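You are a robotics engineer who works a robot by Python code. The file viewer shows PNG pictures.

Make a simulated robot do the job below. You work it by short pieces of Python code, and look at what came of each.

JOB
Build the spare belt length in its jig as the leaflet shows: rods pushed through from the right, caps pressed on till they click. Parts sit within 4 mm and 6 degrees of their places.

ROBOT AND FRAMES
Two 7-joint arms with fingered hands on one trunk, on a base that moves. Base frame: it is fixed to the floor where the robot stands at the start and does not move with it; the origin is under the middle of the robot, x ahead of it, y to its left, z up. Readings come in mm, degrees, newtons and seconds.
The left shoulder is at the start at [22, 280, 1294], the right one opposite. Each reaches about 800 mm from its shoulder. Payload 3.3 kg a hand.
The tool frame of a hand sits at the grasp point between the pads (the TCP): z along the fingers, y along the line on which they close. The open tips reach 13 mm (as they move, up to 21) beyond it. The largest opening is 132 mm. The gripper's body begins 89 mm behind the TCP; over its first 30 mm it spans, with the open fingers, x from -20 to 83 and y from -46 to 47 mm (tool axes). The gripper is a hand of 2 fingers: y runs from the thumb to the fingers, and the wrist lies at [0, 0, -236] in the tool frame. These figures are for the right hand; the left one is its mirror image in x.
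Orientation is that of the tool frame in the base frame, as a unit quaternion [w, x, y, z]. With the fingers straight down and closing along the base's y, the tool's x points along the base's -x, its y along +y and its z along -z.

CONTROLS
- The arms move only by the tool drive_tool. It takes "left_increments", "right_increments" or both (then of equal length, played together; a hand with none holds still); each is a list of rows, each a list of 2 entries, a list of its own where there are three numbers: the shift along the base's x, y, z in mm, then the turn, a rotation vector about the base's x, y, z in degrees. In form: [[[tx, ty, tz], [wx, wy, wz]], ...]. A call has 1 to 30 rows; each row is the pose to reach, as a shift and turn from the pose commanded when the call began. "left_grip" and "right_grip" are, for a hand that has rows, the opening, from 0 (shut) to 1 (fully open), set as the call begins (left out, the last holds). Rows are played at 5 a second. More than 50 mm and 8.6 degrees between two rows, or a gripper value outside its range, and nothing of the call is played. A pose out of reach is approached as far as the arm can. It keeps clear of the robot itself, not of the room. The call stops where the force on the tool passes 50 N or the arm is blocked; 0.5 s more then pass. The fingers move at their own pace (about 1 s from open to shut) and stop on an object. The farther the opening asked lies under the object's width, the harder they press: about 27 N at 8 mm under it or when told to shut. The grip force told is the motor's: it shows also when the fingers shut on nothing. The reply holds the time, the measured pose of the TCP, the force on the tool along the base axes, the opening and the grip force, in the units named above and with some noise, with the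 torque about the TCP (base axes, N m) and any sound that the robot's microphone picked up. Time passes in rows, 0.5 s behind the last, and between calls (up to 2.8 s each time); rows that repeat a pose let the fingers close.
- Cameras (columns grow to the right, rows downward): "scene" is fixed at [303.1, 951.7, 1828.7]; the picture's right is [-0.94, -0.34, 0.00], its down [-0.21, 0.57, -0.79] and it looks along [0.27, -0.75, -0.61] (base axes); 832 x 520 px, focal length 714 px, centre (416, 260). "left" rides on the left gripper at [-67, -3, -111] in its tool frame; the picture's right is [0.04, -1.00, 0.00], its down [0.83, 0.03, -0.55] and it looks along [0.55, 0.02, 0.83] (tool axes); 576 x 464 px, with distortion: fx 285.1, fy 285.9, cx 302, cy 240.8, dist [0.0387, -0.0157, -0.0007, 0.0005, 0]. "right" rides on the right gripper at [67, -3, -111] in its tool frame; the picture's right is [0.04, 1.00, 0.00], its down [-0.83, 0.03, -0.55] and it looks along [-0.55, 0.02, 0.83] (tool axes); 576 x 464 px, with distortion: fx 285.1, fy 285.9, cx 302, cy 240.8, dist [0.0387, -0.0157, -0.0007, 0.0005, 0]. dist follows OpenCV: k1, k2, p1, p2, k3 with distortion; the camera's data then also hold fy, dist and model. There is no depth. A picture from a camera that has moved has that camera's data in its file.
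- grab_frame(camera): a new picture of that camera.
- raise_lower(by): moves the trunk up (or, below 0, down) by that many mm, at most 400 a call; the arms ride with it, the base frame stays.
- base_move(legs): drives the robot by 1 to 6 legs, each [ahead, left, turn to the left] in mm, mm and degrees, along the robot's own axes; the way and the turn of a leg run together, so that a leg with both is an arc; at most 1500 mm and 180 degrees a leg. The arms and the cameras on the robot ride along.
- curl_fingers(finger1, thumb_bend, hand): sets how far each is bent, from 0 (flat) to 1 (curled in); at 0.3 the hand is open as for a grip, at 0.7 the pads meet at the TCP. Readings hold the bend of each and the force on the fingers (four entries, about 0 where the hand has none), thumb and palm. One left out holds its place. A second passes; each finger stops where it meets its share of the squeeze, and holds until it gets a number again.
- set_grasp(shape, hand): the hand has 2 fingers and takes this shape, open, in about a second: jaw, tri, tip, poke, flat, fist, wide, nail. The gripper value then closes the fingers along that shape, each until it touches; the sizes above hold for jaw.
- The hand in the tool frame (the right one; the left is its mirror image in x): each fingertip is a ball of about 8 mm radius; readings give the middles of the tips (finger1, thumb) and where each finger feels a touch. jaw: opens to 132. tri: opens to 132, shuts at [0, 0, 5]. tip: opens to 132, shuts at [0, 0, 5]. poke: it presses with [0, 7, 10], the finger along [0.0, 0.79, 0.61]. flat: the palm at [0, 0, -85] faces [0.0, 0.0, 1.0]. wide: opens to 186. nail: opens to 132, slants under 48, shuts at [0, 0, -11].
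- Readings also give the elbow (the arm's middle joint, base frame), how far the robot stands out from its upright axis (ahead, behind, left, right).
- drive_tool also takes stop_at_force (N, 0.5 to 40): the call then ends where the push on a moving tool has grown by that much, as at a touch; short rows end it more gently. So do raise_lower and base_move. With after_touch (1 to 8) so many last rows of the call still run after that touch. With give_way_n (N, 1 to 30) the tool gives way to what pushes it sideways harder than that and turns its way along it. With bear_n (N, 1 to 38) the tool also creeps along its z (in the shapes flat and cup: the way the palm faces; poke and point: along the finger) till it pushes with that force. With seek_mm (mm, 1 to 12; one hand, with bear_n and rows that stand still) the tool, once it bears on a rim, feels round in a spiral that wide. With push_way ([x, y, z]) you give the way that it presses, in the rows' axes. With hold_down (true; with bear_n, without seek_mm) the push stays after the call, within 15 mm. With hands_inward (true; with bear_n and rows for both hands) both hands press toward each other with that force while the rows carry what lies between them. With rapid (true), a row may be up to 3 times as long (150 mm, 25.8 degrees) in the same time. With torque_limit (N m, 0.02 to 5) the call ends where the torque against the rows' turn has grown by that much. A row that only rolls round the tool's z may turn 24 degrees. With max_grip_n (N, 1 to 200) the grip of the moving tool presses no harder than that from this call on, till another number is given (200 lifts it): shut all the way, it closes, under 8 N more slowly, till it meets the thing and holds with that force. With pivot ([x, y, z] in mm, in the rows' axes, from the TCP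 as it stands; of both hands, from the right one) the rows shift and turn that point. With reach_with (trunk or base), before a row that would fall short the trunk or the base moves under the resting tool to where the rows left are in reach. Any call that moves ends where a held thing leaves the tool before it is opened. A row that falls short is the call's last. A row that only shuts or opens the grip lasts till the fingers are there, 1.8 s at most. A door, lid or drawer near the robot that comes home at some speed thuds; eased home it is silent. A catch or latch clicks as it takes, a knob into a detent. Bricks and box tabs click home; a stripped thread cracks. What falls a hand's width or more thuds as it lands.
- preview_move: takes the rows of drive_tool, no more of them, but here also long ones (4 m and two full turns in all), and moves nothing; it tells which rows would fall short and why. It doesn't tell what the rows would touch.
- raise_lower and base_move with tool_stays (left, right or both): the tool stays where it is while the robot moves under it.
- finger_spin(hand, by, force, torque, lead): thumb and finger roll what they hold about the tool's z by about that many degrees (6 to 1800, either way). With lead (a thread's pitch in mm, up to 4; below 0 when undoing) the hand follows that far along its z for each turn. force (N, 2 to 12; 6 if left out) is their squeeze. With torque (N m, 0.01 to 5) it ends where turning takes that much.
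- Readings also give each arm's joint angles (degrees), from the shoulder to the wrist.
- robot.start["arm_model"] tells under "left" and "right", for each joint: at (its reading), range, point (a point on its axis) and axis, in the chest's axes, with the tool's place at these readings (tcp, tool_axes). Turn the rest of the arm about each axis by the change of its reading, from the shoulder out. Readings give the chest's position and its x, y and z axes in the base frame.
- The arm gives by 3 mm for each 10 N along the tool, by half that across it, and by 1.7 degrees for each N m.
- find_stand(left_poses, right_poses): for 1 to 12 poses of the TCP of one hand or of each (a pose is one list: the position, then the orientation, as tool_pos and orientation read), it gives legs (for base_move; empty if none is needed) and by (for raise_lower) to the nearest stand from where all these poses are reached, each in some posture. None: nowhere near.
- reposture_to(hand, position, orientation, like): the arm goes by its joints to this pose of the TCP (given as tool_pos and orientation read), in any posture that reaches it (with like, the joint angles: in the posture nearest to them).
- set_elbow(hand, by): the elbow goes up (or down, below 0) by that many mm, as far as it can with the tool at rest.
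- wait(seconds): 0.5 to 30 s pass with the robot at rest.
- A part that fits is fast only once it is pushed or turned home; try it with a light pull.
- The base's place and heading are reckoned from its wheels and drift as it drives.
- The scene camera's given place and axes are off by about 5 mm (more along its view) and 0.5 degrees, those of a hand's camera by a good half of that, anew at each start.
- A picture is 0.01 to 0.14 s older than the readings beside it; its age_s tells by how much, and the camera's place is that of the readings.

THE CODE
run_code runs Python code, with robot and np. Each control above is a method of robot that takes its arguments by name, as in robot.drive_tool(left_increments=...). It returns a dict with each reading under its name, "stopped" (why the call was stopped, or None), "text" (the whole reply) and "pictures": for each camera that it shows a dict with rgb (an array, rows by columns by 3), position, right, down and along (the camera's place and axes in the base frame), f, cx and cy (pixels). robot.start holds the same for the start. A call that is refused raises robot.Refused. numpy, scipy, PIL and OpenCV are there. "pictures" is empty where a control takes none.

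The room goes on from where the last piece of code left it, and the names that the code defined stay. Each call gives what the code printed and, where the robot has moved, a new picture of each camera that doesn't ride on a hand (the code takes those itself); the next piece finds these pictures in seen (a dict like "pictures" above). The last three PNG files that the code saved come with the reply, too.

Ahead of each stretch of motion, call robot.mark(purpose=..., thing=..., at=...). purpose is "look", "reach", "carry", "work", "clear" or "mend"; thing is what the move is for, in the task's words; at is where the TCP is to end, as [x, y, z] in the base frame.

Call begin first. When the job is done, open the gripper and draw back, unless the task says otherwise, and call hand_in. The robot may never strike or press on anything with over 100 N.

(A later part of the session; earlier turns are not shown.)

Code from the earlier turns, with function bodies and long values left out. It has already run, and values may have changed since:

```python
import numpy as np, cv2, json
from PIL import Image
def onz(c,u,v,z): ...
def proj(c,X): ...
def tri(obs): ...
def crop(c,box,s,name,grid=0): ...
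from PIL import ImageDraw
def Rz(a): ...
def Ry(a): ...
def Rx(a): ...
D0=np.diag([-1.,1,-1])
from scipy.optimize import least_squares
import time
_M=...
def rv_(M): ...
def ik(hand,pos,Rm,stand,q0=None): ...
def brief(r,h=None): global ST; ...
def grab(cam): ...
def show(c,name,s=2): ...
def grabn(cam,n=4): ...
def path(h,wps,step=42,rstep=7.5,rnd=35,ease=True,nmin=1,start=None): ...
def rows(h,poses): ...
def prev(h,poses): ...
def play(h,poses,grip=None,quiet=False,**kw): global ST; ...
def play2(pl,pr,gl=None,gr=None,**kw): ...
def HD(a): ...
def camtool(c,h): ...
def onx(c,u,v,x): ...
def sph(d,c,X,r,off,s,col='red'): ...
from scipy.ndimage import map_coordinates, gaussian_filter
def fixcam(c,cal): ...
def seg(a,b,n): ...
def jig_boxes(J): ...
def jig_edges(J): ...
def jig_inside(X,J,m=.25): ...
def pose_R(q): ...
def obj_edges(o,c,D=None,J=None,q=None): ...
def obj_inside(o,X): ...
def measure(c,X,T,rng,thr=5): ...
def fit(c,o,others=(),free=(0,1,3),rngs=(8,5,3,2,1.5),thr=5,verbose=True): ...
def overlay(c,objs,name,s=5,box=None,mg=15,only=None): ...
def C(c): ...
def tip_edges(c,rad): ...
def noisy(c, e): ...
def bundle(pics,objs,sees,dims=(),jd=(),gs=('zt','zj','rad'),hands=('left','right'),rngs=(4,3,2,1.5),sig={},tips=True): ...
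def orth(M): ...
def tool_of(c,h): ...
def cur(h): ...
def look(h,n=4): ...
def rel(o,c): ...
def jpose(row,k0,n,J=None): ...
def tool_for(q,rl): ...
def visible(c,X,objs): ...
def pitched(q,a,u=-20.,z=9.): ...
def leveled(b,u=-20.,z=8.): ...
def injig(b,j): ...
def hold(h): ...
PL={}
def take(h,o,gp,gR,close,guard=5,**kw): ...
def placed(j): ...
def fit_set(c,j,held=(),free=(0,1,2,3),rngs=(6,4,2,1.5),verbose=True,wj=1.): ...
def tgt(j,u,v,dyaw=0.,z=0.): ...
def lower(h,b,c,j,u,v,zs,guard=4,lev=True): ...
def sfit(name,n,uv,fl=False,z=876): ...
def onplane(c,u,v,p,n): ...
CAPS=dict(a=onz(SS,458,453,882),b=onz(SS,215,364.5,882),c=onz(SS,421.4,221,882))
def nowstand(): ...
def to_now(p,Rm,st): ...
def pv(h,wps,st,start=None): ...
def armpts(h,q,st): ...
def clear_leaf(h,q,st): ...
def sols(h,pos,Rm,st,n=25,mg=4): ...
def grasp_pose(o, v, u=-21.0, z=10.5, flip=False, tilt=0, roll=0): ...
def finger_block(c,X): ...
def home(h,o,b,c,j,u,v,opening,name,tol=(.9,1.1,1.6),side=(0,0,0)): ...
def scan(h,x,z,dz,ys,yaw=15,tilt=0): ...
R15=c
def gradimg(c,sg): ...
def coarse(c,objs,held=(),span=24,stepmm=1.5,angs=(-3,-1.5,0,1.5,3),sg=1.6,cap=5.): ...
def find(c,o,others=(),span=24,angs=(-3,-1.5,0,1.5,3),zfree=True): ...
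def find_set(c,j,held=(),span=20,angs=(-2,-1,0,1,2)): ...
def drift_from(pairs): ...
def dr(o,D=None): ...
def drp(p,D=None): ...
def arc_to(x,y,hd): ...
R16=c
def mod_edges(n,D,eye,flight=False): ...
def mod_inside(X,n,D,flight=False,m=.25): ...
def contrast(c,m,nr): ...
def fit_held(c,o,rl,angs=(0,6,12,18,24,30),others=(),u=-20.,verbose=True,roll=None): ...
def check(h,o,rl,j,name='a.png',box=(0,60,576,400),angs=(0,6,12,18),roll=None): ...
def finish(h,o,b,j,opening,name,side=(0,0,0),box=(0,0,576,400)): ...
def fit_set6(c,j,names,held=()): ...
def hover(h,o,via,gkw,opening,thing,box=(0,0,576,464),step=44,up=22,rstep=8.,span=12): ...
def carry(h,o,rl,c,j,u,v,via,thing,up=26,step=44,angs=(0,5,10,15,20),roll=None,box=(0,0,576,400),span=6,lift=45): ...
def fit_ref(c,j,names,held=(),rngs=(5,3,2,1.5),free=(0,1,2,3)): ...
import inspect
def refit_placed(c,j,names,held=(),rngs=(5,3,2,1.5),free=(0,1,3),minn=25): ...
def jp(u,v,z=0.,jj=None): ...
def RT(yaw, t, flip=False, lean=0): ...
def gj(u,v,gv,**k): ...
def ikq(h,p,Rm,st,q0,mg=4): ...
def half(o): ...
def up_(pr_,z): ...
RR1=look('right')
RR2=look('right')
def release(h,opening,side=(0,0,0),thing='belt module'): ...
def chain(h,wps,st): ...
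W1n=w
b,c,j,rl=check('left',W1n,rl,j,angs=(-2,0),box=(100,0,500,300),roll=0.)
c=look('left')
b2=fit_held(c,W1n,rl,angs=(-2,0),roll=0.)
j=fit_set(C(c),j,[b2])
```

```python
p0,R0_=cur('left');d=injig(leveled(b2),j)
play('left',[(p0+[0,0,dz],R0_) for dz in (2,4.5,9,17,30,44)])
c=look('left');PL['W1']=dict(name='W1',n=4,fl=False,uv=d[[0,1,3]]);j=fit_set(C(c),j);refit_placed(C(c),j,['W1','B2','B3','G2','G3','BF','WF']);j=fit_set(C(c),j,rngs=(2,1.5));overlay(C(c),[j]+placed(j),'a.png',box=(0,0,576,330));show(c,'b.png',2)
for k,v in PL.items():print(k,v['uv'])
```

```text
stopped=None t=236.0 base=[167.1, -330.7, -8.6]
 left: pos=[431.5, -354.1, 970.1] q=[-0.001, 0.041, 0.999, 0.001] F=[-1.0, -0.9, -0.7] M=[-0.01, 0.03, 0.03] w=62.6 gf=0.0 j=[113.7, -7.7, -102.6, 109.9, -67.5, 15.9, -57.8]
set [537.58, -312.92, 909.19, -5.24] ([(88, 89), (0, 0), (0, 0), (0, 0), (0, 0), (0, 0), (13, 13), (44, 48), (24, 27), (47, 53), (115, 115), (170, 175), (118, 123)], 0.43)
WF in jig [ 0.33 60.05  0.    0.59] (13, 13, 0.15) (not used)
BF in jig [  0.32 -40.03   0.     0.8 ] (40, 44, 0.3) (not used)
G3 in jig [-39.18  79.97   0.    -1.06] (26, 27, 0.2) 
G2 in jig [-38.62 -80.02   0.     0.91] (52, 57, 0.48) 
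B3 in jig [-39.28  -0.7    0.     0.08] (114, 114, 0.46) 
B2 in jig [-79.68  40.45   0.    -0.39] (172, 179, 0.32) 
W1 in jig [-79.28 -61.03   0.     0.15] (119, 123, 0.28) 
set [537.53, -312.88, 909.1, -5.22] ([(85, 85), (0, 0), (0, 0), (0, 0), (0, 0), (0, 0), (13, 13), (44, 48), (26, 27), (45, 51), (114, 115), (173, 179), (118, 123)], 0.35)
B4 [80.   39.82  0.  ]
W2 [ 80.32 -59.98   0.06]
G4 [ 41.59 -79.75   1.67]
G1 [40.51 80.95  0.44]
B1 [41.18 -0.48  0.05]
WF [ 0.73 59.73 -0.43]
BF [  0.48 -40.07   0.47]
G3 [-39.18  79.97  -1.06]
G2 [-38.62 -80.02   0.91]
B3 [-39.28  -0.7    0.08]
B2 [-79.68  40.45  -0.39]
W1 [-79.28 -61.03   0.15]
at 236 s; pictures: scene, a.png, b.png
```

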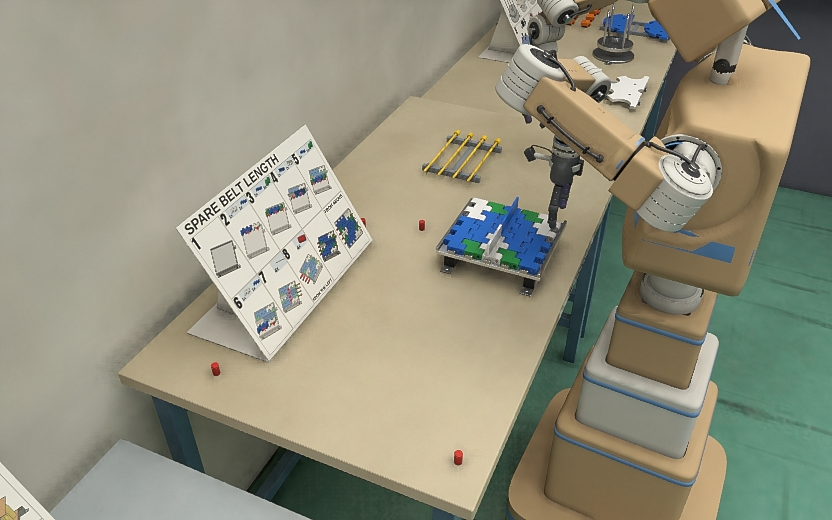

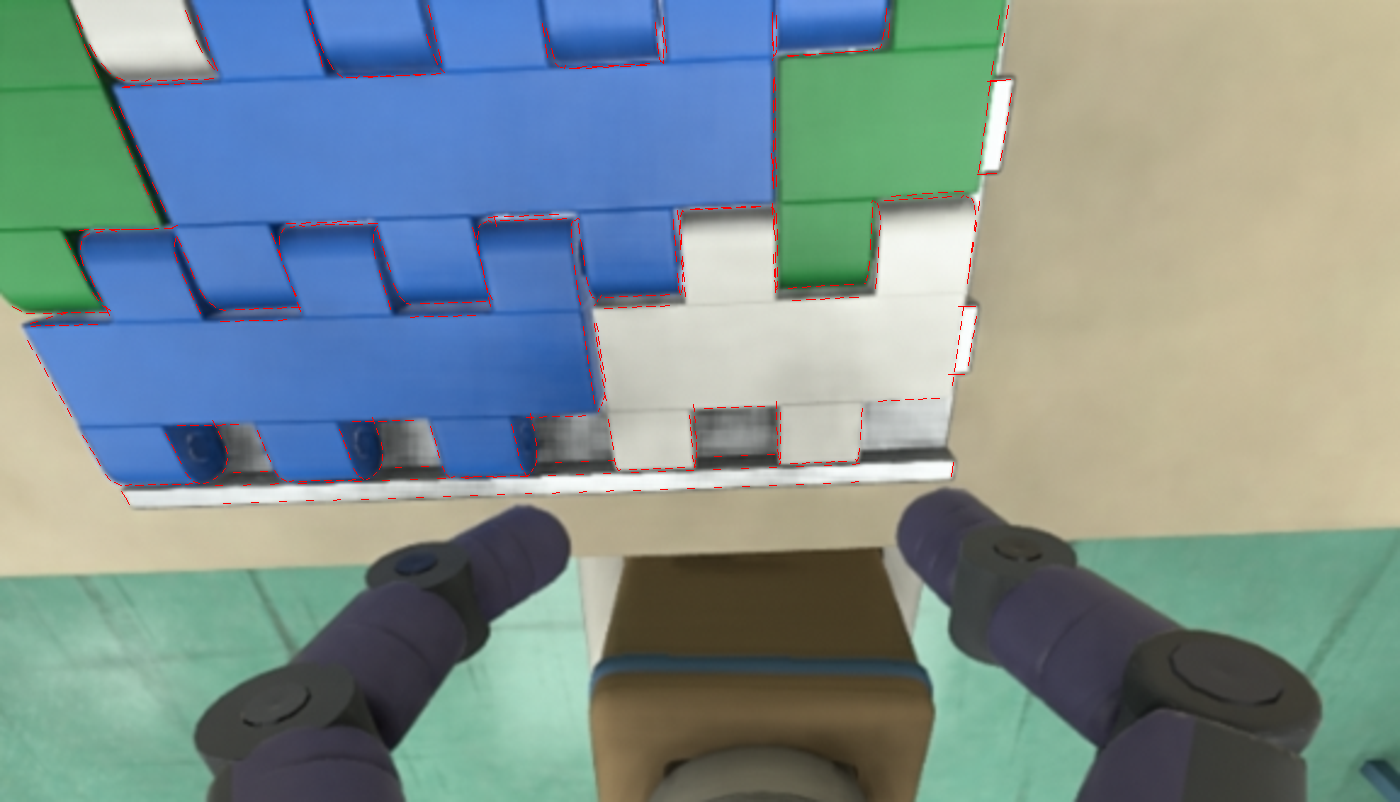

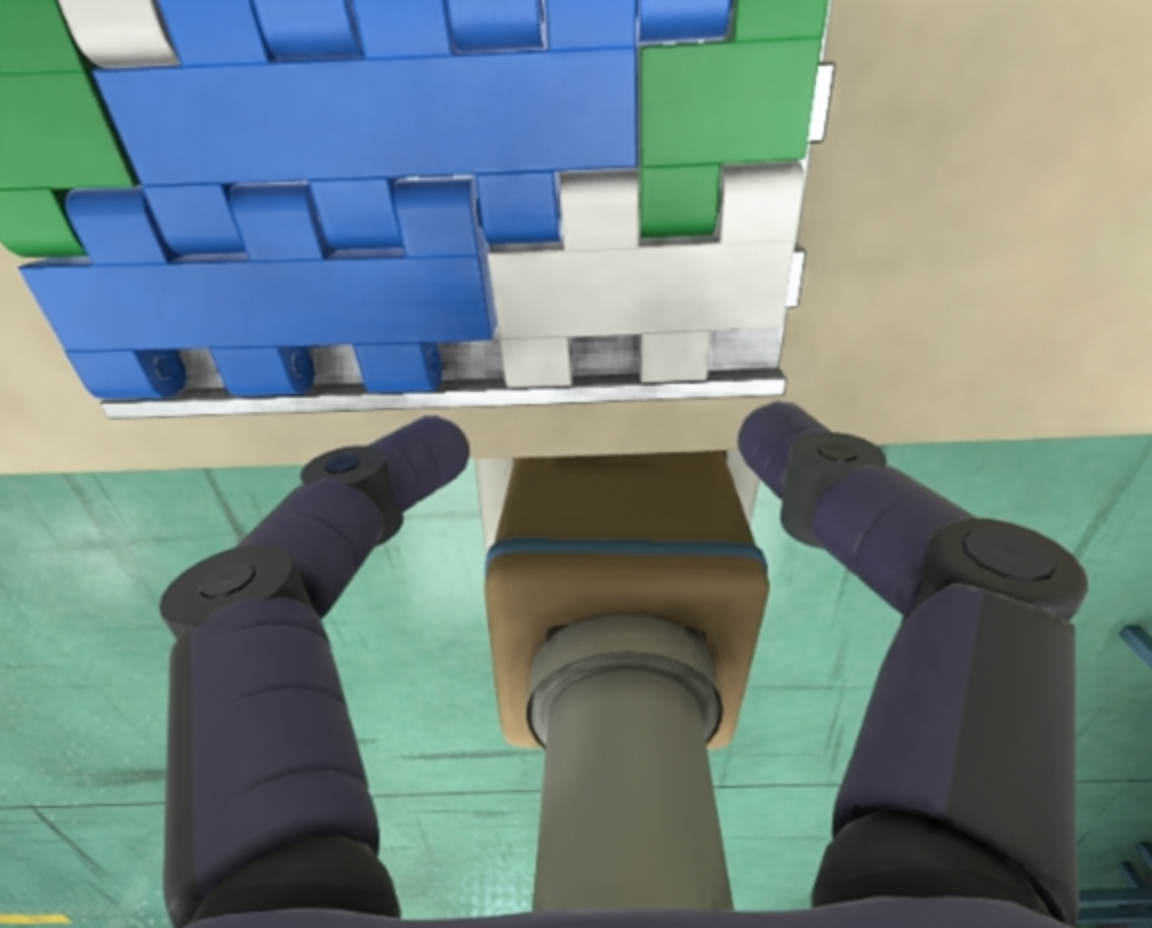

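```python
RR3=look('right');show(RR3,'a.png',2)
cc=C(R15);crop(R15,(0,90,130,270),7,'b.png',grid=20)
crop(R16,(200,230,450,340),5.5,'c.png',grid=20)
for n in ('R14','R15','R16','RR1','RR2','RR3'):print(n,globals()[n].get('base'),globals()[n]['position'])
```

```text
R14 [280.6, -39.5, -0.0] [ 491.8 -382.1 1063.1]
R15 [280.6, -39.5, -0.0] [ 605.4 -403.9 1074.9]
R16 [230.1, -273.6, -8.5] [ 497.1 -679.3 1073.6]
RR1 [230.1, -273.4, -8.5] [ 600.1 -708.1 1111.9]
RR2 [164.9, -294.3, -8.6] [ 536.1 -727.6 1110.9]
RR3 [167.1, -330.7, -8.6] [ 537.8 -768.8 1111.4]
at 236 s; pictures: a.png, b.png, c.png
```

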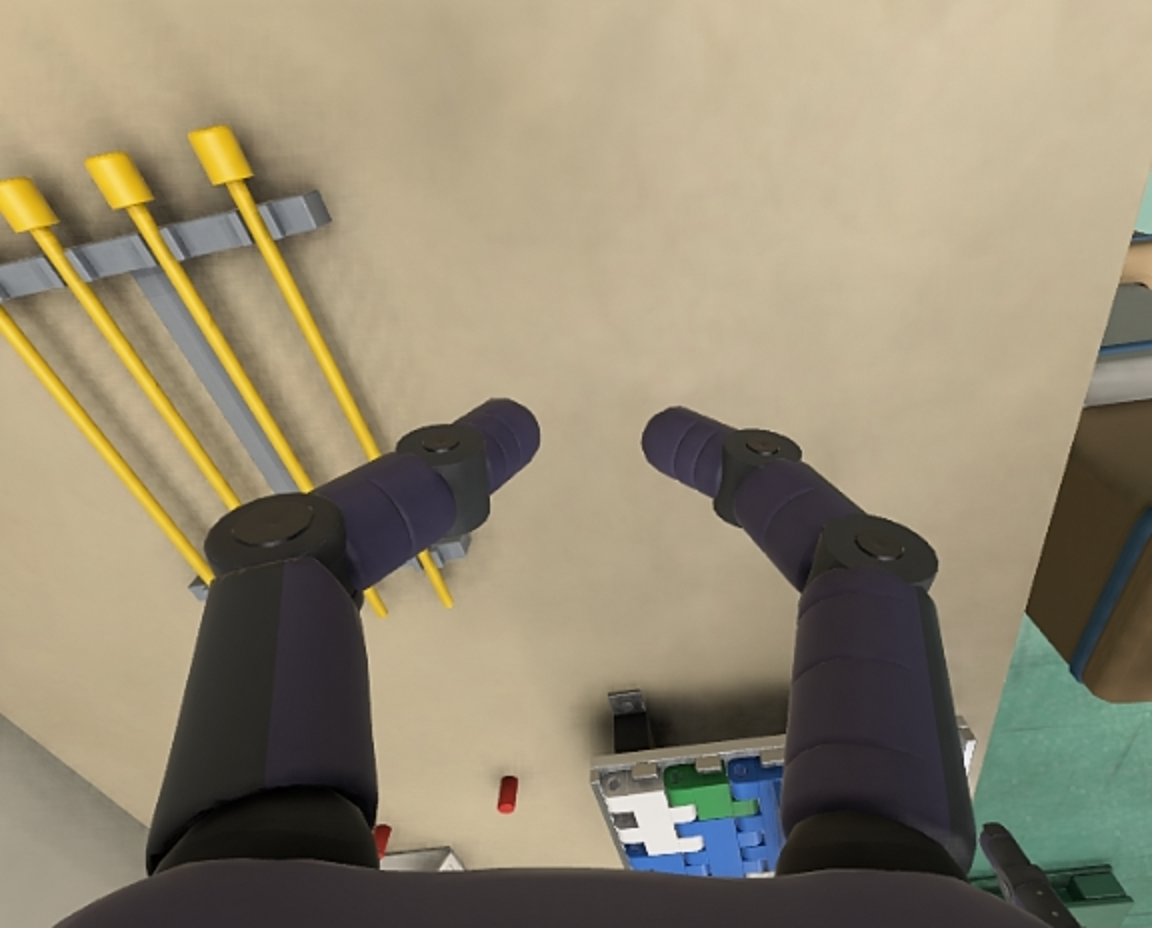

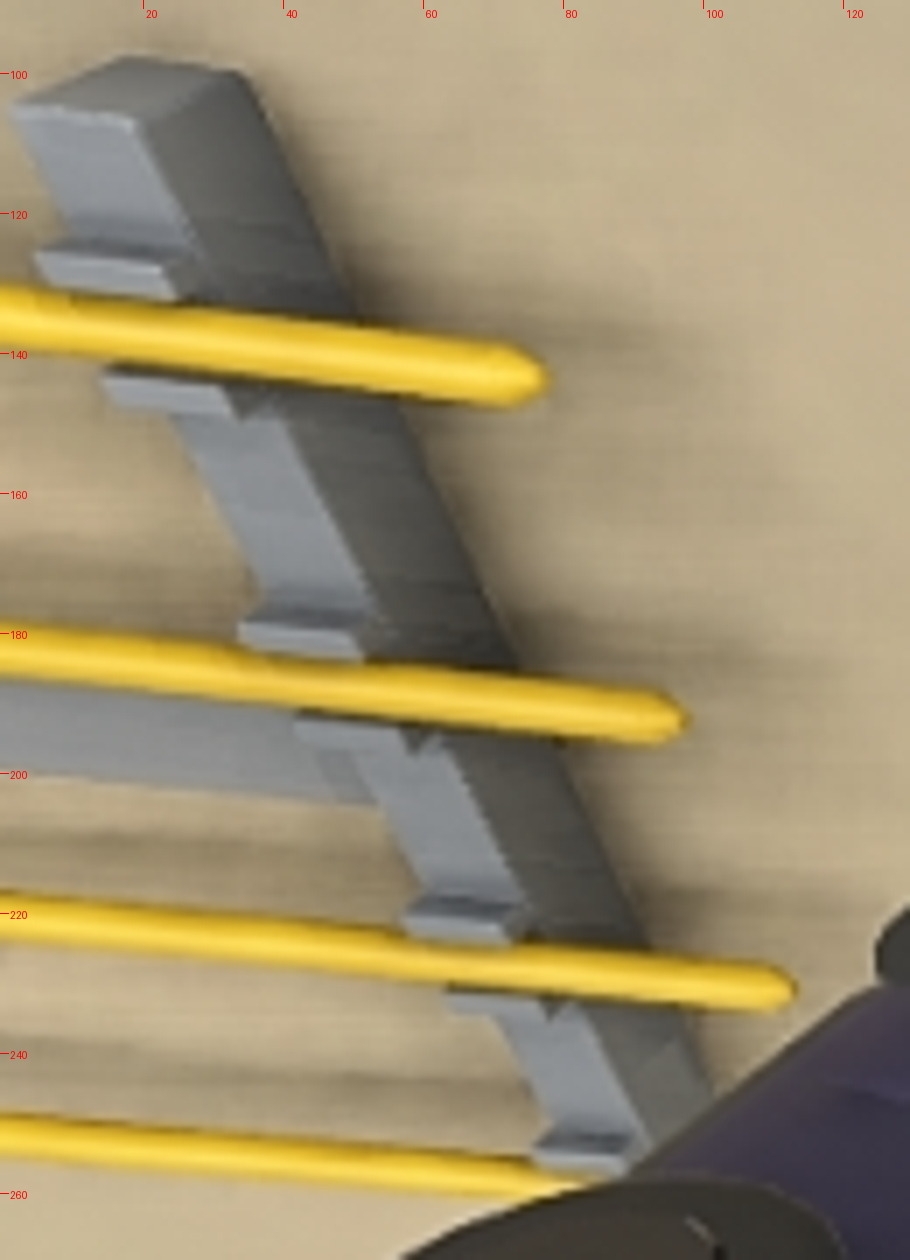

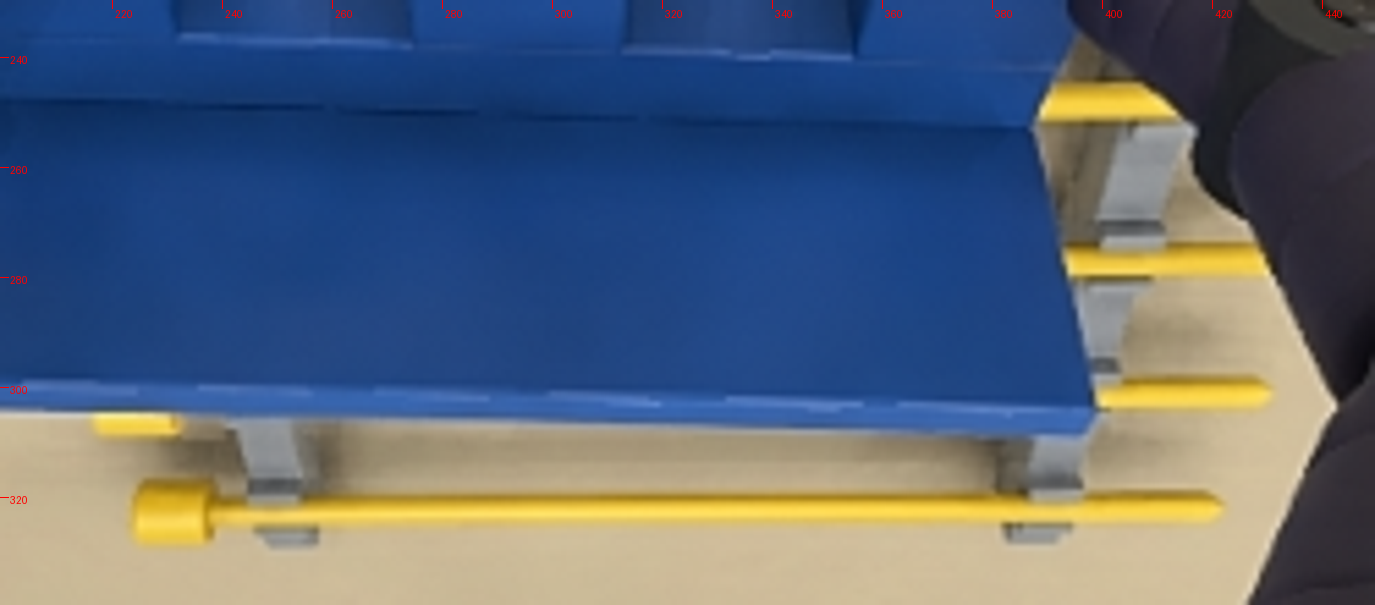

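```python
RD=dict(r=3.0,L=222.,hr=8.0,hl=18.,tl=5.)
def yel(c):
    if '_y' not in c:
        a=c['rgb'].astype(np.float32);c['_y']=(np.minimum(a[...,0],a[...,1]*1.25)-a[...,2])/(a.max(2)+25.)
    return c['_y']
def rdir(q): # q: tip x,y,z, yaw (0: tip towards +y), pitch (>0 tip up)
    return Rz(q[3])@np.array([0,np.cos(np.radians(q[4])),np.sin(np.radians(q[4]))])
def cross_sec(c,A,d,r,rng,Y=None):
    """centre offset px, width px of yellow band at axis point A"""
    Y=yel(c) if Y is None else Y
    u0=proj(c,A)[0];u1=proj(c,A+d)[0];t=(u1-u0)/np.linalg.norm(u1-u0);n=np.array([-t[1],t[0]])
    v=A-c['position'];s=np.cross(d,v);s/=np.linalg.norm(s);wpx=abs((proj(c,A+r*s)[0]-proj(c,A-r*s)[0])@n)
    ss=np.arange(-rng-wpx/2-4,rng+wpx/2+4,.25);P=u0+ss[:,None]*n
    H,W=Y.shape
    if P[:,0].min()<0 or P[:,1].min()<0 or P[:,0].max()>W-1 or P[:,1].max()>H-1:return None
    pr=np.mean([map_coordinates(Y,[P[:,1]+k*t[1],P[:,0]+k*t[0]],order=1,mode='nearest') for k in (-1.5,0,1.5)],0)
    k=np.convolve(pr,np.ones(max(3,int(wpx*3)))/max(3,int(wpx*3)),'same');k=k-1e-3*abs(ss);k[abs(ss)>rng+.3]=-9;i=int(k.argmax());pk=pr[max(0,i-int(wpx)):i+int(wpx)+1].mean()
    if pk<.5:return None
    e=[]
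    for sg in (-1,1):
        io=int(np.clip(i+sg*(wpx/2+3.2)*4,0,len(ss)-1));bg=pr[io]
        if bg>pk-.2:return None
        th=(bg+pk)/2;m=i
        while 0<m<len(ss)-1 and pr[m]>th:m+=sg
        if pr[m]>th:return None
        e.append(ss[m]-sg*.25*(th-pr[m])/(pr[m-sg]-pr[m]+1e-9))
    w=e[1]-e[0]
    if not .6*wpx<w<1.5*wpx+1:return None
    return u0+n*(e[0]+e[1])/2,n,w,wpx
def end_edge(c,A,d,rng):
    """where the yellow ends along the axis near A, going along d"""
    Y=yel(c);u0=proj(c,A)[0];u1=proj(c,A+d)[0];t=(u1-u0)/np.linalg.norm(u1-u0)
    ss=np.arange(-rng-4,rng+4,.25);P=u0+ss[:,None]*t;H,W=Y.shape
    if P[:,0].min()<0 or P[:,1].min()<0 or P[:,0].max()>W-1 or P[:,1].max()>H-1:return None
    pr=map_coordinates(Y,[P[:,1],P[:,0]],order=1);pk=pr[:8].mean();bg=pr[-6:].mean()
    if pk<.5 or bg>pk-.2:return None
    th=(pk+bg)/2;m=int(np.argmax(pr<th))
    return u0+t*(ss[m]-.25*(th-pr[m])/(pr[m-1]-pr[m]+1e-9)),t
def rod_draw(c,qs,name,box=(0,0,576,464),s=None,extra=()):
    s=s or min(1400/(box[2]-box[0]),1100/(box[3]-box[1]))
    im=Image.fromarray(c['rgb']).crop(box).resize((int((box[2]-box[0])*s),int((box[3]-box[1])*s)),Image.BICUBIC);dd=ImageDraw.Draw(im)
    f=lambda X:[tuple((p+.5-np.array(box[:2]))*s) for p in proj(c,X)]
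    for q in qs:
        d=rdir(q);T=np.array(q[:3],float)
        for a0,a1,r0,r1 in ((0,RD['tl'],1.,RD['r']),(RD['tl'],RD['L'],RD['r'],RD['r']),(RD['L'],RD['L']+RD['hl'],RD['hr'],RD['hr'])):
            aa=np.linspace(a0,a1,max(2,int((a1-a0)/4)));A=T-aa[:,None]*d;S=np.cross(d,A-c['position']);S/=np.linalg.norm(S,axis=1)[:,None];rr=np.linspace(r0,r1,len(aa))[:,None]
            ok=((A-c['position'])@c['along'])>.42*np.linalg.norm(A-c['position'],axis=1)
            if ok.sum()>1:
                for sg in (-1,1):dd.line(f((A+sg*rr*S)[ok]),fill='red')
        e1=np.cross(d,[0,0,1]);e1/=np.linalg.norm(e1);e2=np.cross(d,e1);th=np.linspace(0,2*np.pi,25)[:,None]
        for a in (RD['L'],RD['L']+RD['hl']):
            if ((T-a*d-c['position'])@c['along'])>.42*np.linalg.norm(T-a*d-c['position']):dd.line(f(T-a*d+RD['hr']*(np.cos(th)*e1+np.sin(th)*e2)),fill='red')
    for X in extra:dd.line(f(X),fill='cyan')
    im.save(name)
# rough start from hand-picked pixels
for nm,px in (('tip0',[(RR1,(256.5,251)),(RR3,(225,303))]),):
    print(nm,tri([(C(a),)+p for a,p in px]) if False else '')
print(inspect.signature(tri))
for z in (880,885,890):print(z,onz(C(RR1),256.5,251,z),onz(C(RR3),225,303,z),drp(onz(C(R15),77.5,143.5,z)),'head',onz(C(RR3),117.5,90,z))
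```

```text
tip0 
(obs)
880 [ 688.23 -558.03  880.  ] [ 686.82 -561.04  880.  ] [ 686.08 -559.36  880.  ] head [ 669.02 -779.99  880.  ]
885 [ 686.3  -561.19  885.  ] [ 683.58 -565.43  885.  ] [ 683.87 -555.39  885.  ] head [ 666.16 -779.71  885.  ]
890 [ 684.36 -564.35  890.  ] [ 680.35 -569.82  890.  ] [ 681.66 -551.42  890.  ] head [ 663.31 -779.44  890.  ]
at 236 s; pictures: none, as the robot has not moved
```

```python
def rod_meas(c,q,rng,amin=9,step=8,block=True):
    d=rdir(q);T=np.array(q[:3],float);M=[]
    for a in np.arange(amin,RD['L']-5,step):
        A=T-a*d
        if (A-c['position'])@c['along']<.45*np.linalg.norm(A-c['position']):continue
        m=cross_sec(c,A,d,RD['r'],rng)
        if m:M.append(('s',a)+m)
    for a in (RD['L']+.45*RD['hl'],RD['L']+.6*RD['hl']):
        A=T-a*d
        if (A-c['position'])@c['along']<.45*np.linalg.norm(A-c['position']):continue
        m=cross_sec(c,A,d,RD['hr'],rng)
        if m:M.append(('h',a)+m)
    if (T-c['position'])@c['along']>.45*np.linalg.norm(T-c['position']):
        m=end_edge(c,T,d,rng)
        if m and any(x[1]<amin+1 for x in M):M.append(('t',0)+m)
    return M
cams=[C(x) for x in (RR1,RR2,RR3,R16)]
yaw=np.degrees(np.arctan2(-(688-670),220.));print(yaw)
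x=np.array([688.5,-558,878,yaw,40.,0,0,0,0,0,0,0,0,0,0,0,0,0])
def rods_of(x):return [np.r_[x[:3]+Rz(x[3])@[k*x[4]+(x[4+k] if k else 0)*0,x[7+k] if k else 0,0],x[3],0] for k in range(4)]
RD['L']=222.
for rng in (8,5,3,2):
    MM=[[rod_meas(c_,q,rng) for q in rods_of(x)] for c_ in cams]
    def f(x):
        out=[]
        for ci,(c_,Ms) in enumerate(zip(cams,MM)):
            off=np.r_[x[12+2*(ci-1):14+2*(ci-1)],0] if ci else np.zeros(3)
            for q,M in zip(rods_of(x),Ms):
                d=rdir(q)
                for m in M:out.append((proj(c_,q[:3]+off-m[1]*d)[0]-m[2])@m[3]*(3 if m[0]=='t' else 1))
        return np.r_[out,x[5:12]*.05,x[12:]*1.0]
    s=least_squares(f,x,loss='soft_l1',f_scale=.5);x=s.x
print(np.round(x,2),np.median(abs(s.fun)),[[len(M) for M in Ms] for Ms in MM])
for c_,Ms in zip(cams,MM):
    print('shaft dia',np.round(np.median([m[4]/m[5]*2*RD['r'] for M in Ms for m in M if m[0]=='s']),2),'head',[round(m[4]/m[5]*2*RD['hr'],1) for M in Ms for m in M if m[0]=='h'],[m[0] for M in Ms for m in M if m[0]=='t'])
RODS=rods_of(x);rod_draw(cams[2],RODS,'a.png',box=(0,40,260,320));rod_draw(cams[3],RODS,'b.png',box=(200,230,450,340))
```

```text
-4.67741785888175
[ 692.07 -553.56  871.66   -4.6    41.17    0.     -0.     -0.      0.
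   -2.46   -2.28   -0.     -0.71    0.8     0.57   -0.26    0.36   -0.78] 0.10707524842086705 [[20, 20, 23, 20], [21, 21, 18, 18], [21, 20, 16, 18], [2, 5, 5, 29]]
shaft dia 6.86 head [] ['t']
shaft dia 6.87 head [np.float64(14.5), np.float64(15.2), np.float64(14.0)] ['t']
shaft dia 6.67 head [np.float64(14.9), np.float64(15.2), np.float64(14.5), np.float64(15.2), np.float64(15.1)] ['t', 't']
shaft dia 6.46 head [np.float64(14.1), np.float64(14.5)] ['t', 't']
at 236 s; pictures: a.png, b.png
```

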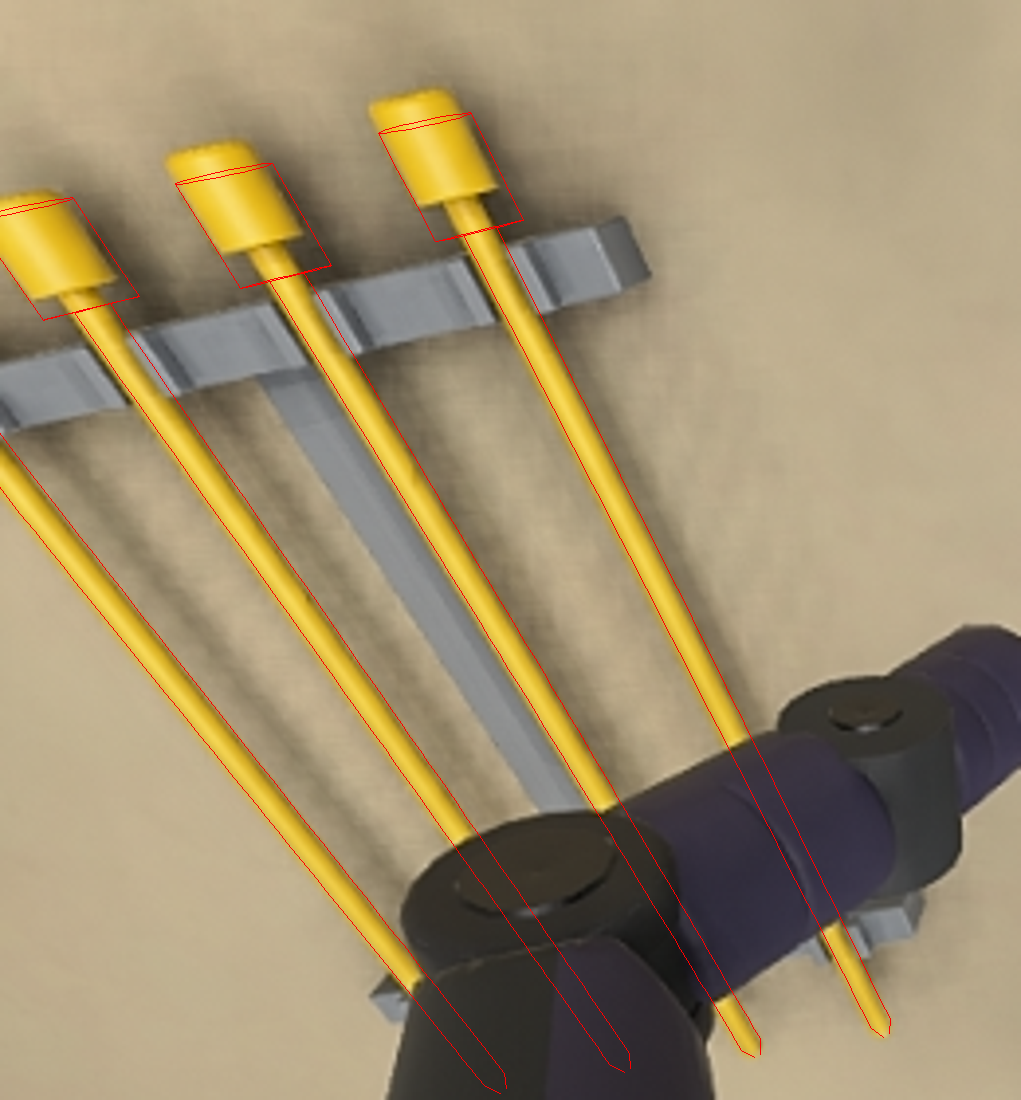

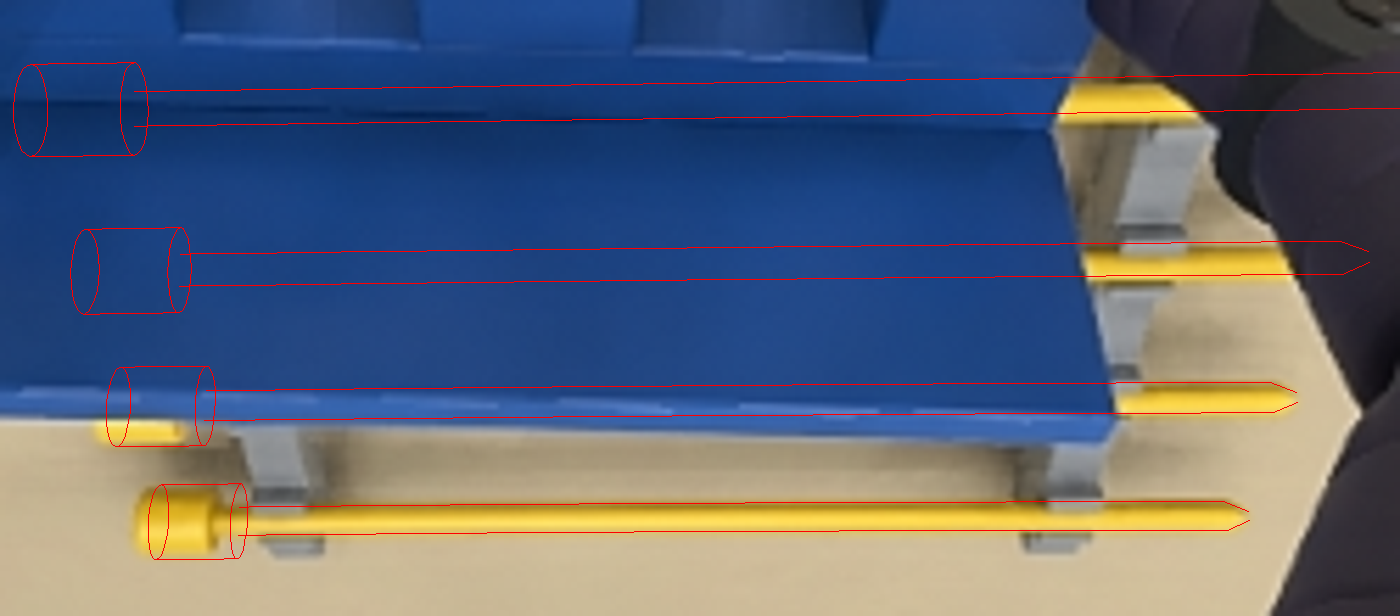

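```python
RD.update(r=3.0,L=222.,hr=7.0,hl=16.)
RODS=[np.r_[np.array([688.3,-558.5,878.5])+Rz(-4.6)@[40*k,0,0],-4.6,0] for k in range(4)]
print(CAPS, _M['left'][5].tolist())
capsN={k:np.r_[drp(np.r_[np.array(v,float)[:2],860.])[:2],860.] for k,v in (CAPS.items() if isinstance(CAPS,dict) else zip('abcd',CAPS))};print(capsN)
for h in ('left','right'):_M[h][5][1,0]=-14.
def RP(az,al):   # left hand picking: fingers point along azimuth az, tilted al from vertical, camera on top
    return Rz(az)@Ry(-al)@D0
def RC(be,yaw=-5.):      # left hand pressing: fingers point to -v, tilted be
    return Rz(yaw)@Rx(-be)@Rz(90)@D0
print(RP(0,45)[:,2],-RP(0,45)[:,0],RC(45)[:,2],-RC(45)[:,0])
def best_ik(h,p,Rm,st,seeds):
    return min([ikq(h,p,Rm,st,s) for s in seeds],key=lambda a:a[0])
sR=[[110,20,-115,100,-65,10,0],[100,20,-130,40,-65,30,0]];sL=[[110,20,-115,100,-65,10,-60],[90,10,-130,40,-65,30,-60],[60,30,-90,90,-20,0,0]]
out=[];t0=time.time()
for st in [(x,y,hd,dz) for x in (200,220) for y in (-410,-440,-470,-500) for hd in (0,6,12,18) for dz in (-60,-110)]:
    e=[]
    for k in (0,3):
        p=RODS[k][:3]-145*rdir(RODS[k])
        for dz_ in (4,50):e.append(best_ik('right',p+[0,0,dz_],RT(-4.6,0),st,sR)[0])
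    for u in (60,-60):
        for v in (-255,-122):e.append(best_ik('right',jp(u,v,13),RT(-5,0),st,sR[:1])[0])
    out.append((round(sum(e)),st,np.round(e).tolist()))
out.sort(key=lambda a:a[0])
for o_ in out[:16]:print(o_)
print(time.time()-t0)
```

```text
{'a': array([476.88, 252.8 , 882.  ]), 'b': array([951.13, 211.94, 882.  ]), 'c': array([ 745.9 , -345.95,  882.  ])} [[-66.0, 170.0], [-23.0, 147.0], [-147.0, 147.0], [2.0, 144.0], [-84.0, 84.0], [-115.0, 115.0], [-172.0, 172.0]]
{'a': array([471.85, 251.84, 860.  ]), 'b': array([945.95, 209.32, 860.  ]), 'c': array([ 738.78, -347.85,  860.  ])}
[ 0.71  0.   -0.71] [ 0.71 -0.    0.71] [-0.06 -0.7  -0.71] [ 0.06  0.7  -0.71]
(1, (200, -500, 18, -60), [0.0, 0.0, 0.0, 0.0, 0.0, 0.0, 0.0, 0.0])
(1, (200, -500, 18, -110), [0.0, 0.0, 0.0, 0.0, 0.0, 0.0, 0.0, 0.0])
(1, (220, -470, 12, -60), [0.0, 0.0, 0.0, 0.0, 0.0, 0.0, 0.0, 0.0])
(1, (220, -500, 18, -60), [0.0, 0.0, 0.0, 0.0, 0.0, 0.0, 0.0, 0.0])
(6, (200, -470, 12, -60), [0.0, 0.0, 3.0, 3.0, 0.0, 0.0, 0.0, 0.0])
(6, (200, -470, 18, -60), [0.0, 0.0, 0.0, 0.0, 0.0, 0.0, 5.0, 0.0])
(6, (220, -470, 12, -110), [0.0, 0.0, 0.0, 0.0, 0.0, 0.0, 5.0, 0.0])
(6, (220, -500, 18, -110), [0.0, 0.0, 0.0, 0.0, 0.0, 0.0, 5.0, 0.0])
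(8, (200, -440, 12, -60), [0.0, 0.0, 3.0, 2.0, 0.0, 0.0, 2.0, 0.0])
(8, (200, -470, 12, -110), [0.0, 0.0, 3.0, 5.0, 0.0, 0.0, 0.0, 0.0])
(11, (220, -500, 12, -110), [0.0, 0.0, 0.0, 0.0, 0.0, 0.0, 0.0, 10.0])
(12, (220, -440, 12, -60), [0.0, 0.0, 0.0, 0.0, 0.0, 0.0, 11.0, 0.0])
(13, (200, -470, 18, -110), [0.0, 0.0, 0.0, 0.0, 0.0, 0.0, 12.0, 0.0])
(14, (220, -470, 18, -60), [0.0, 0.0, 0.0, 0.0, 0.0, 0.0, 13.0, 0.0])
(14, (220, -500, 12, -60), [0.0, 0.0, 0.0, 0.0, 0.0, 0.0, 0.0, 13.0])
(16, (200, -440, 12, -110), [0.0, 0.0, 3.0, 5.0, 0.0, 0.0, 9.0, 0.0])
9.78121042251587
at 236 s; pictures: none, as the robot has not moved
```

```python
for h in ('left','right'):_M[h][5][1,0]=-16.
leg=arc_to(218,-478,13.);print(leg)
robot.mark(purpose='reach',thing='yellow rod',at=(RODS[0][:3]-145*rdir(RODS[0])+[0,0,4]).tolist())
r=robot.base_move(legs=[leg]);brief(r)
cl=look('left');jold=dict(j);j=find_set(C(cl),j,[],span=20,angs=(-2,-1,0,1,2));overlay(C(cl),[j]+placed(j),'a.png',box=(0,0,576,464))
RR4=look('right');show(RR4,'b.png',2);print(j['q']-jold['q'])
```

```text
[45.5, -150.0, 21.6]
stopped=None t=237.9 base=[216.2, -480.3, 12.9]
 left: pos=[471.6, -398.4, 971.6] q=[-0.001, -0.146, 0.989, 0.001] F=[-0.9, 0.5, -0.4] M=[0.0, 0.01, 0.01] w=62.6 gf=0.1 j=[113.7, -7.6, -102.7, 109.9, -67.5, 15.9, -58.0]
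 right: pos=[716.5, -680.3, 1000.1] q=[0.001, 0.723, -0.691, -0.003] F=[-0.4, 0.1, -0.1] M=[0.03, -0.02, -0.01] w=24.3 gf=0.0 j=[121.8, 30.2, -129.1, 89.3, -67.9, 26.7, -24.5]
set [537.92, -310.87, 908.14, -4.69] ([(77, 77), (0, 0), (0, 0), (12, 14), (0, 0), (0, 0), (6, 6), (114, 122), (0, 0), (57, 60), (119, 120), (91, 92), (72, 74)], 0.38)
[ 0.39  2.01 -0.96  0.53]
at 238 s; pictures: scene, a.png, b.png
```

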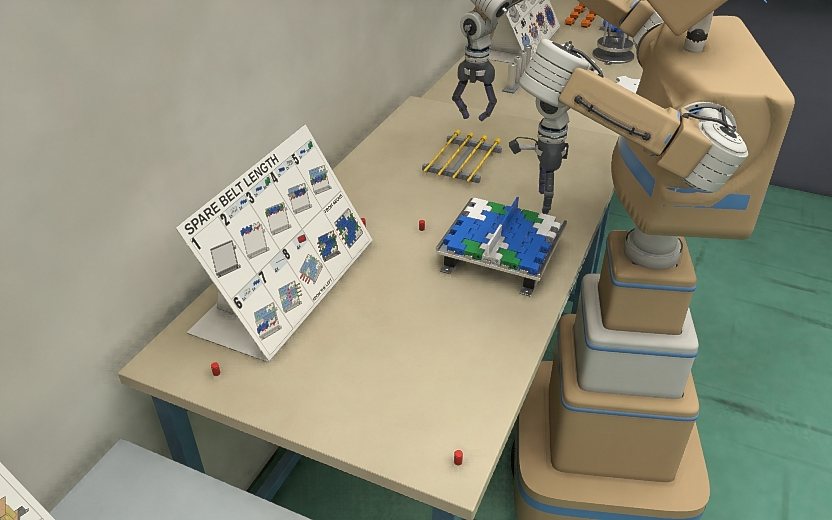

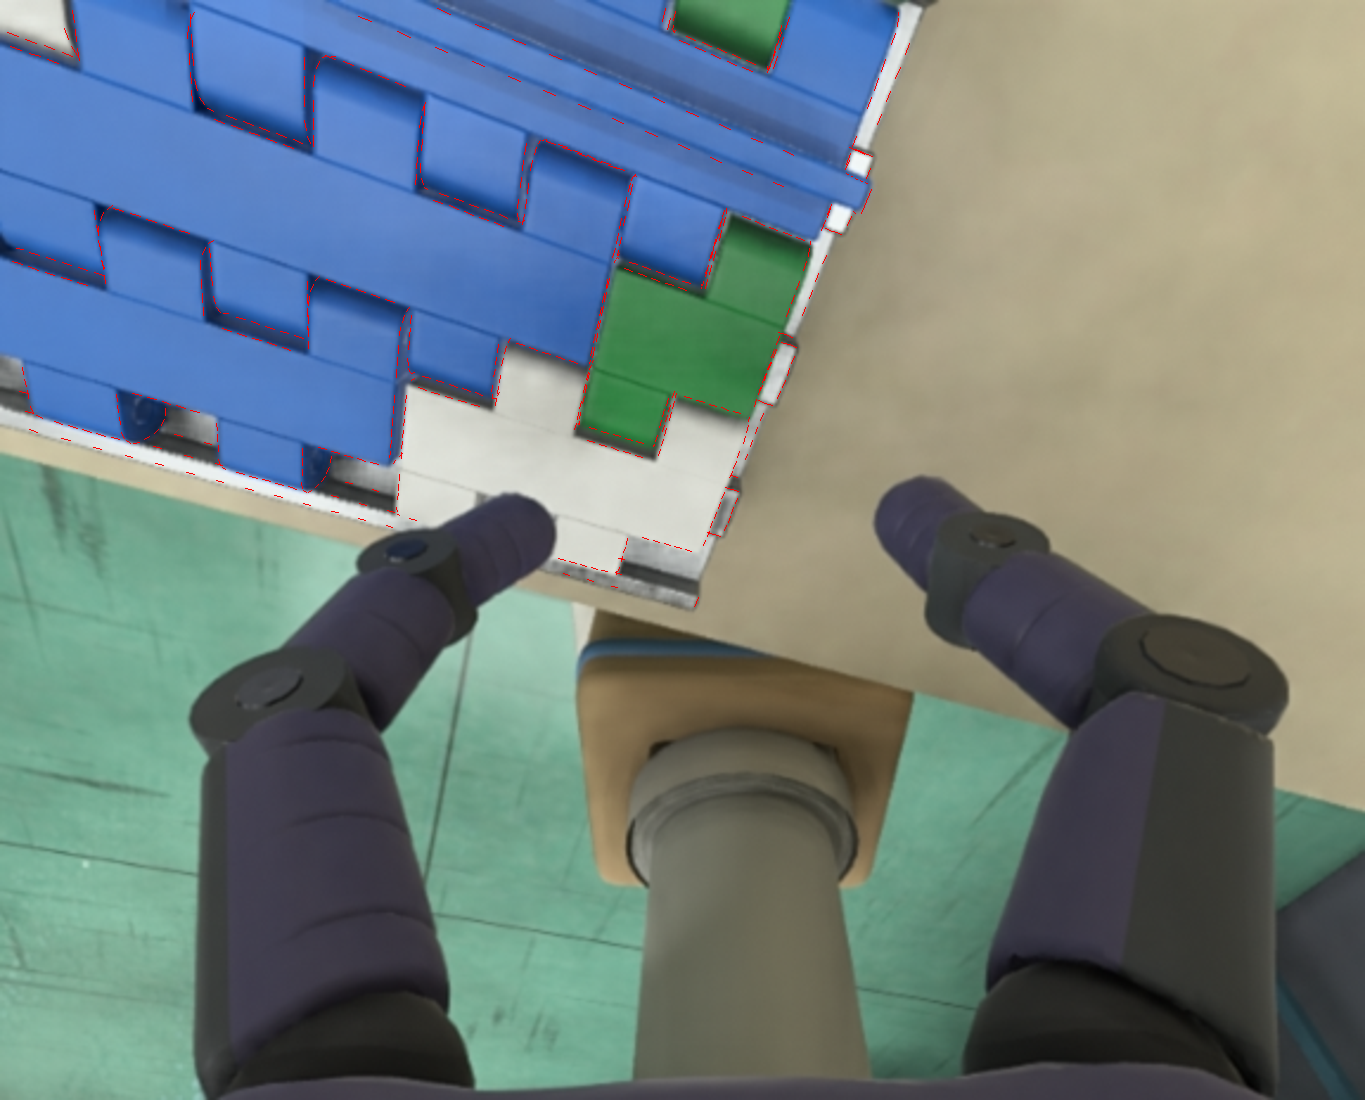

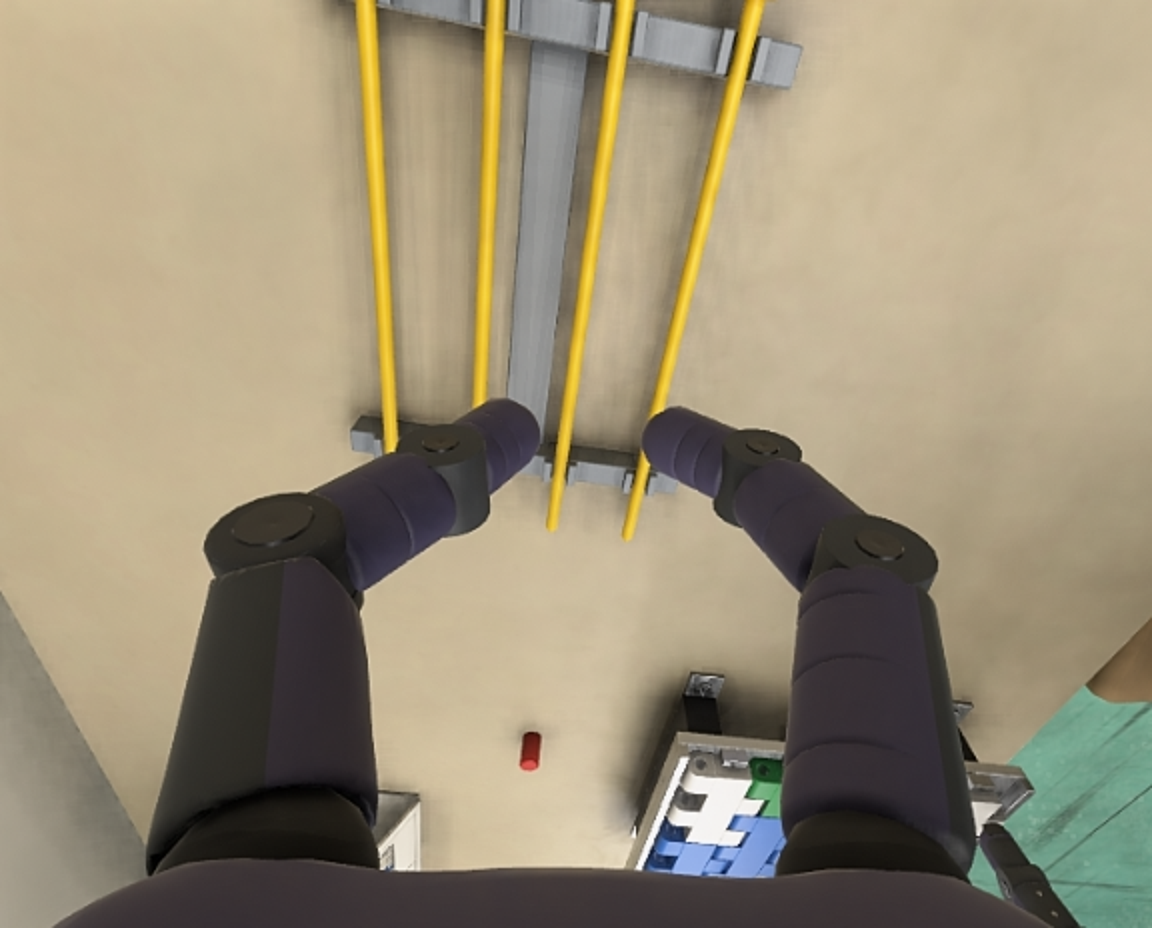

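```python
def rack_fit(cams,x0,ks,rngs=(10,6,3,2),free=(0,1,2,3),sp=40.):
    x=np.array(x0,float)
    ro=lambda x:{k:np.r_[x[:3]+Rz(x[3])@[k*(x[4] if len(x)>4 else sp),0,0],x[3],0] for k in ks}
    free=list(free)
    for rng in rngs:
        MM=[{k:rod_meas(c_,q,rng) for k,q in ro(x).items()} for c_ in cams]
        def f(z):
            xx=x.copy();xx[free]=z;out=[]
            for c_,Ms in zip(cams,MM):
                for k,q in ro(xx).items():
                    d=rdir(q)
                    for m in Ms[k]:out.append((proj(c_,q[:3]-m[1]*d)[0]-m[2])@m[3]*(2 if m[0]=='t' else 1))
            return np.r_[out,(z-np.array(x0)[free])*.01]
        s=least_squares(f,x[free],loss='soft_l1',f_scale=.5);x[free]=s.x
    print('rack',np.round(x,2),'res',round(np.median(abs(s.fun)),2),[{k:(len(M),sum(m[0]=='t' for m in M)) for k,M in Ms.items()} for Ms in MM],'dia',[round(np.median([m[4]/m[5]*2*RD['r'] for M in Ms.values() for m in M if m[0]=='s']),2) for Ms in MM])
    return x,ro(x)
xr,RO=rack_fit([C(RR4)],[691,-555.5,878.5,-4.1],range(4))
rod_draw(C(RR4),RO.values(),'a.png',box=(150,0,430,300))
for k,q in RO.items():
    M=rod_meas(C(RR4),q,2);d=rdir(q);r_=[((proj(C(RR4),q[:3]-m[1]*d)[0]-m[2])@m[3],m[1]) for m in M];print(k,np.round(r_[::4],2).tolist())
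```

```text
rack [ 689.9  -555.23  879.45   -4.24] res 0.08 [{0: (24, 1), 1: (27, 1), 2: (17, 0), 3: (20, 0)}] dia [np.float64(6.49)]
0 [[0.02, 9.0], [0.24, 41.0], [-0.09, 97.0], [-0.02, 129.0], [0.06, 161.0], [0.08, 193.0]]
1 [[-0.02, 9.0], [0.2, 41.0], [-0.19, 73.0], [-0.16, 105.0], [-0.14, 137.0], [-0.09, 169.0], [0.09, 201.0]]
2 [[-0.01, 73.0], [-0.08, 105.0], [-0.06, 137.0], [-0.03, 169.0], [-0.13, 201.0]]
3 [[-0.02, 41.0], [0.2, 73.0], [0.14, 105.0], [-0.02, 137.0], [-0.08, 169.0]]
at 238 s; pictures: a.png
```

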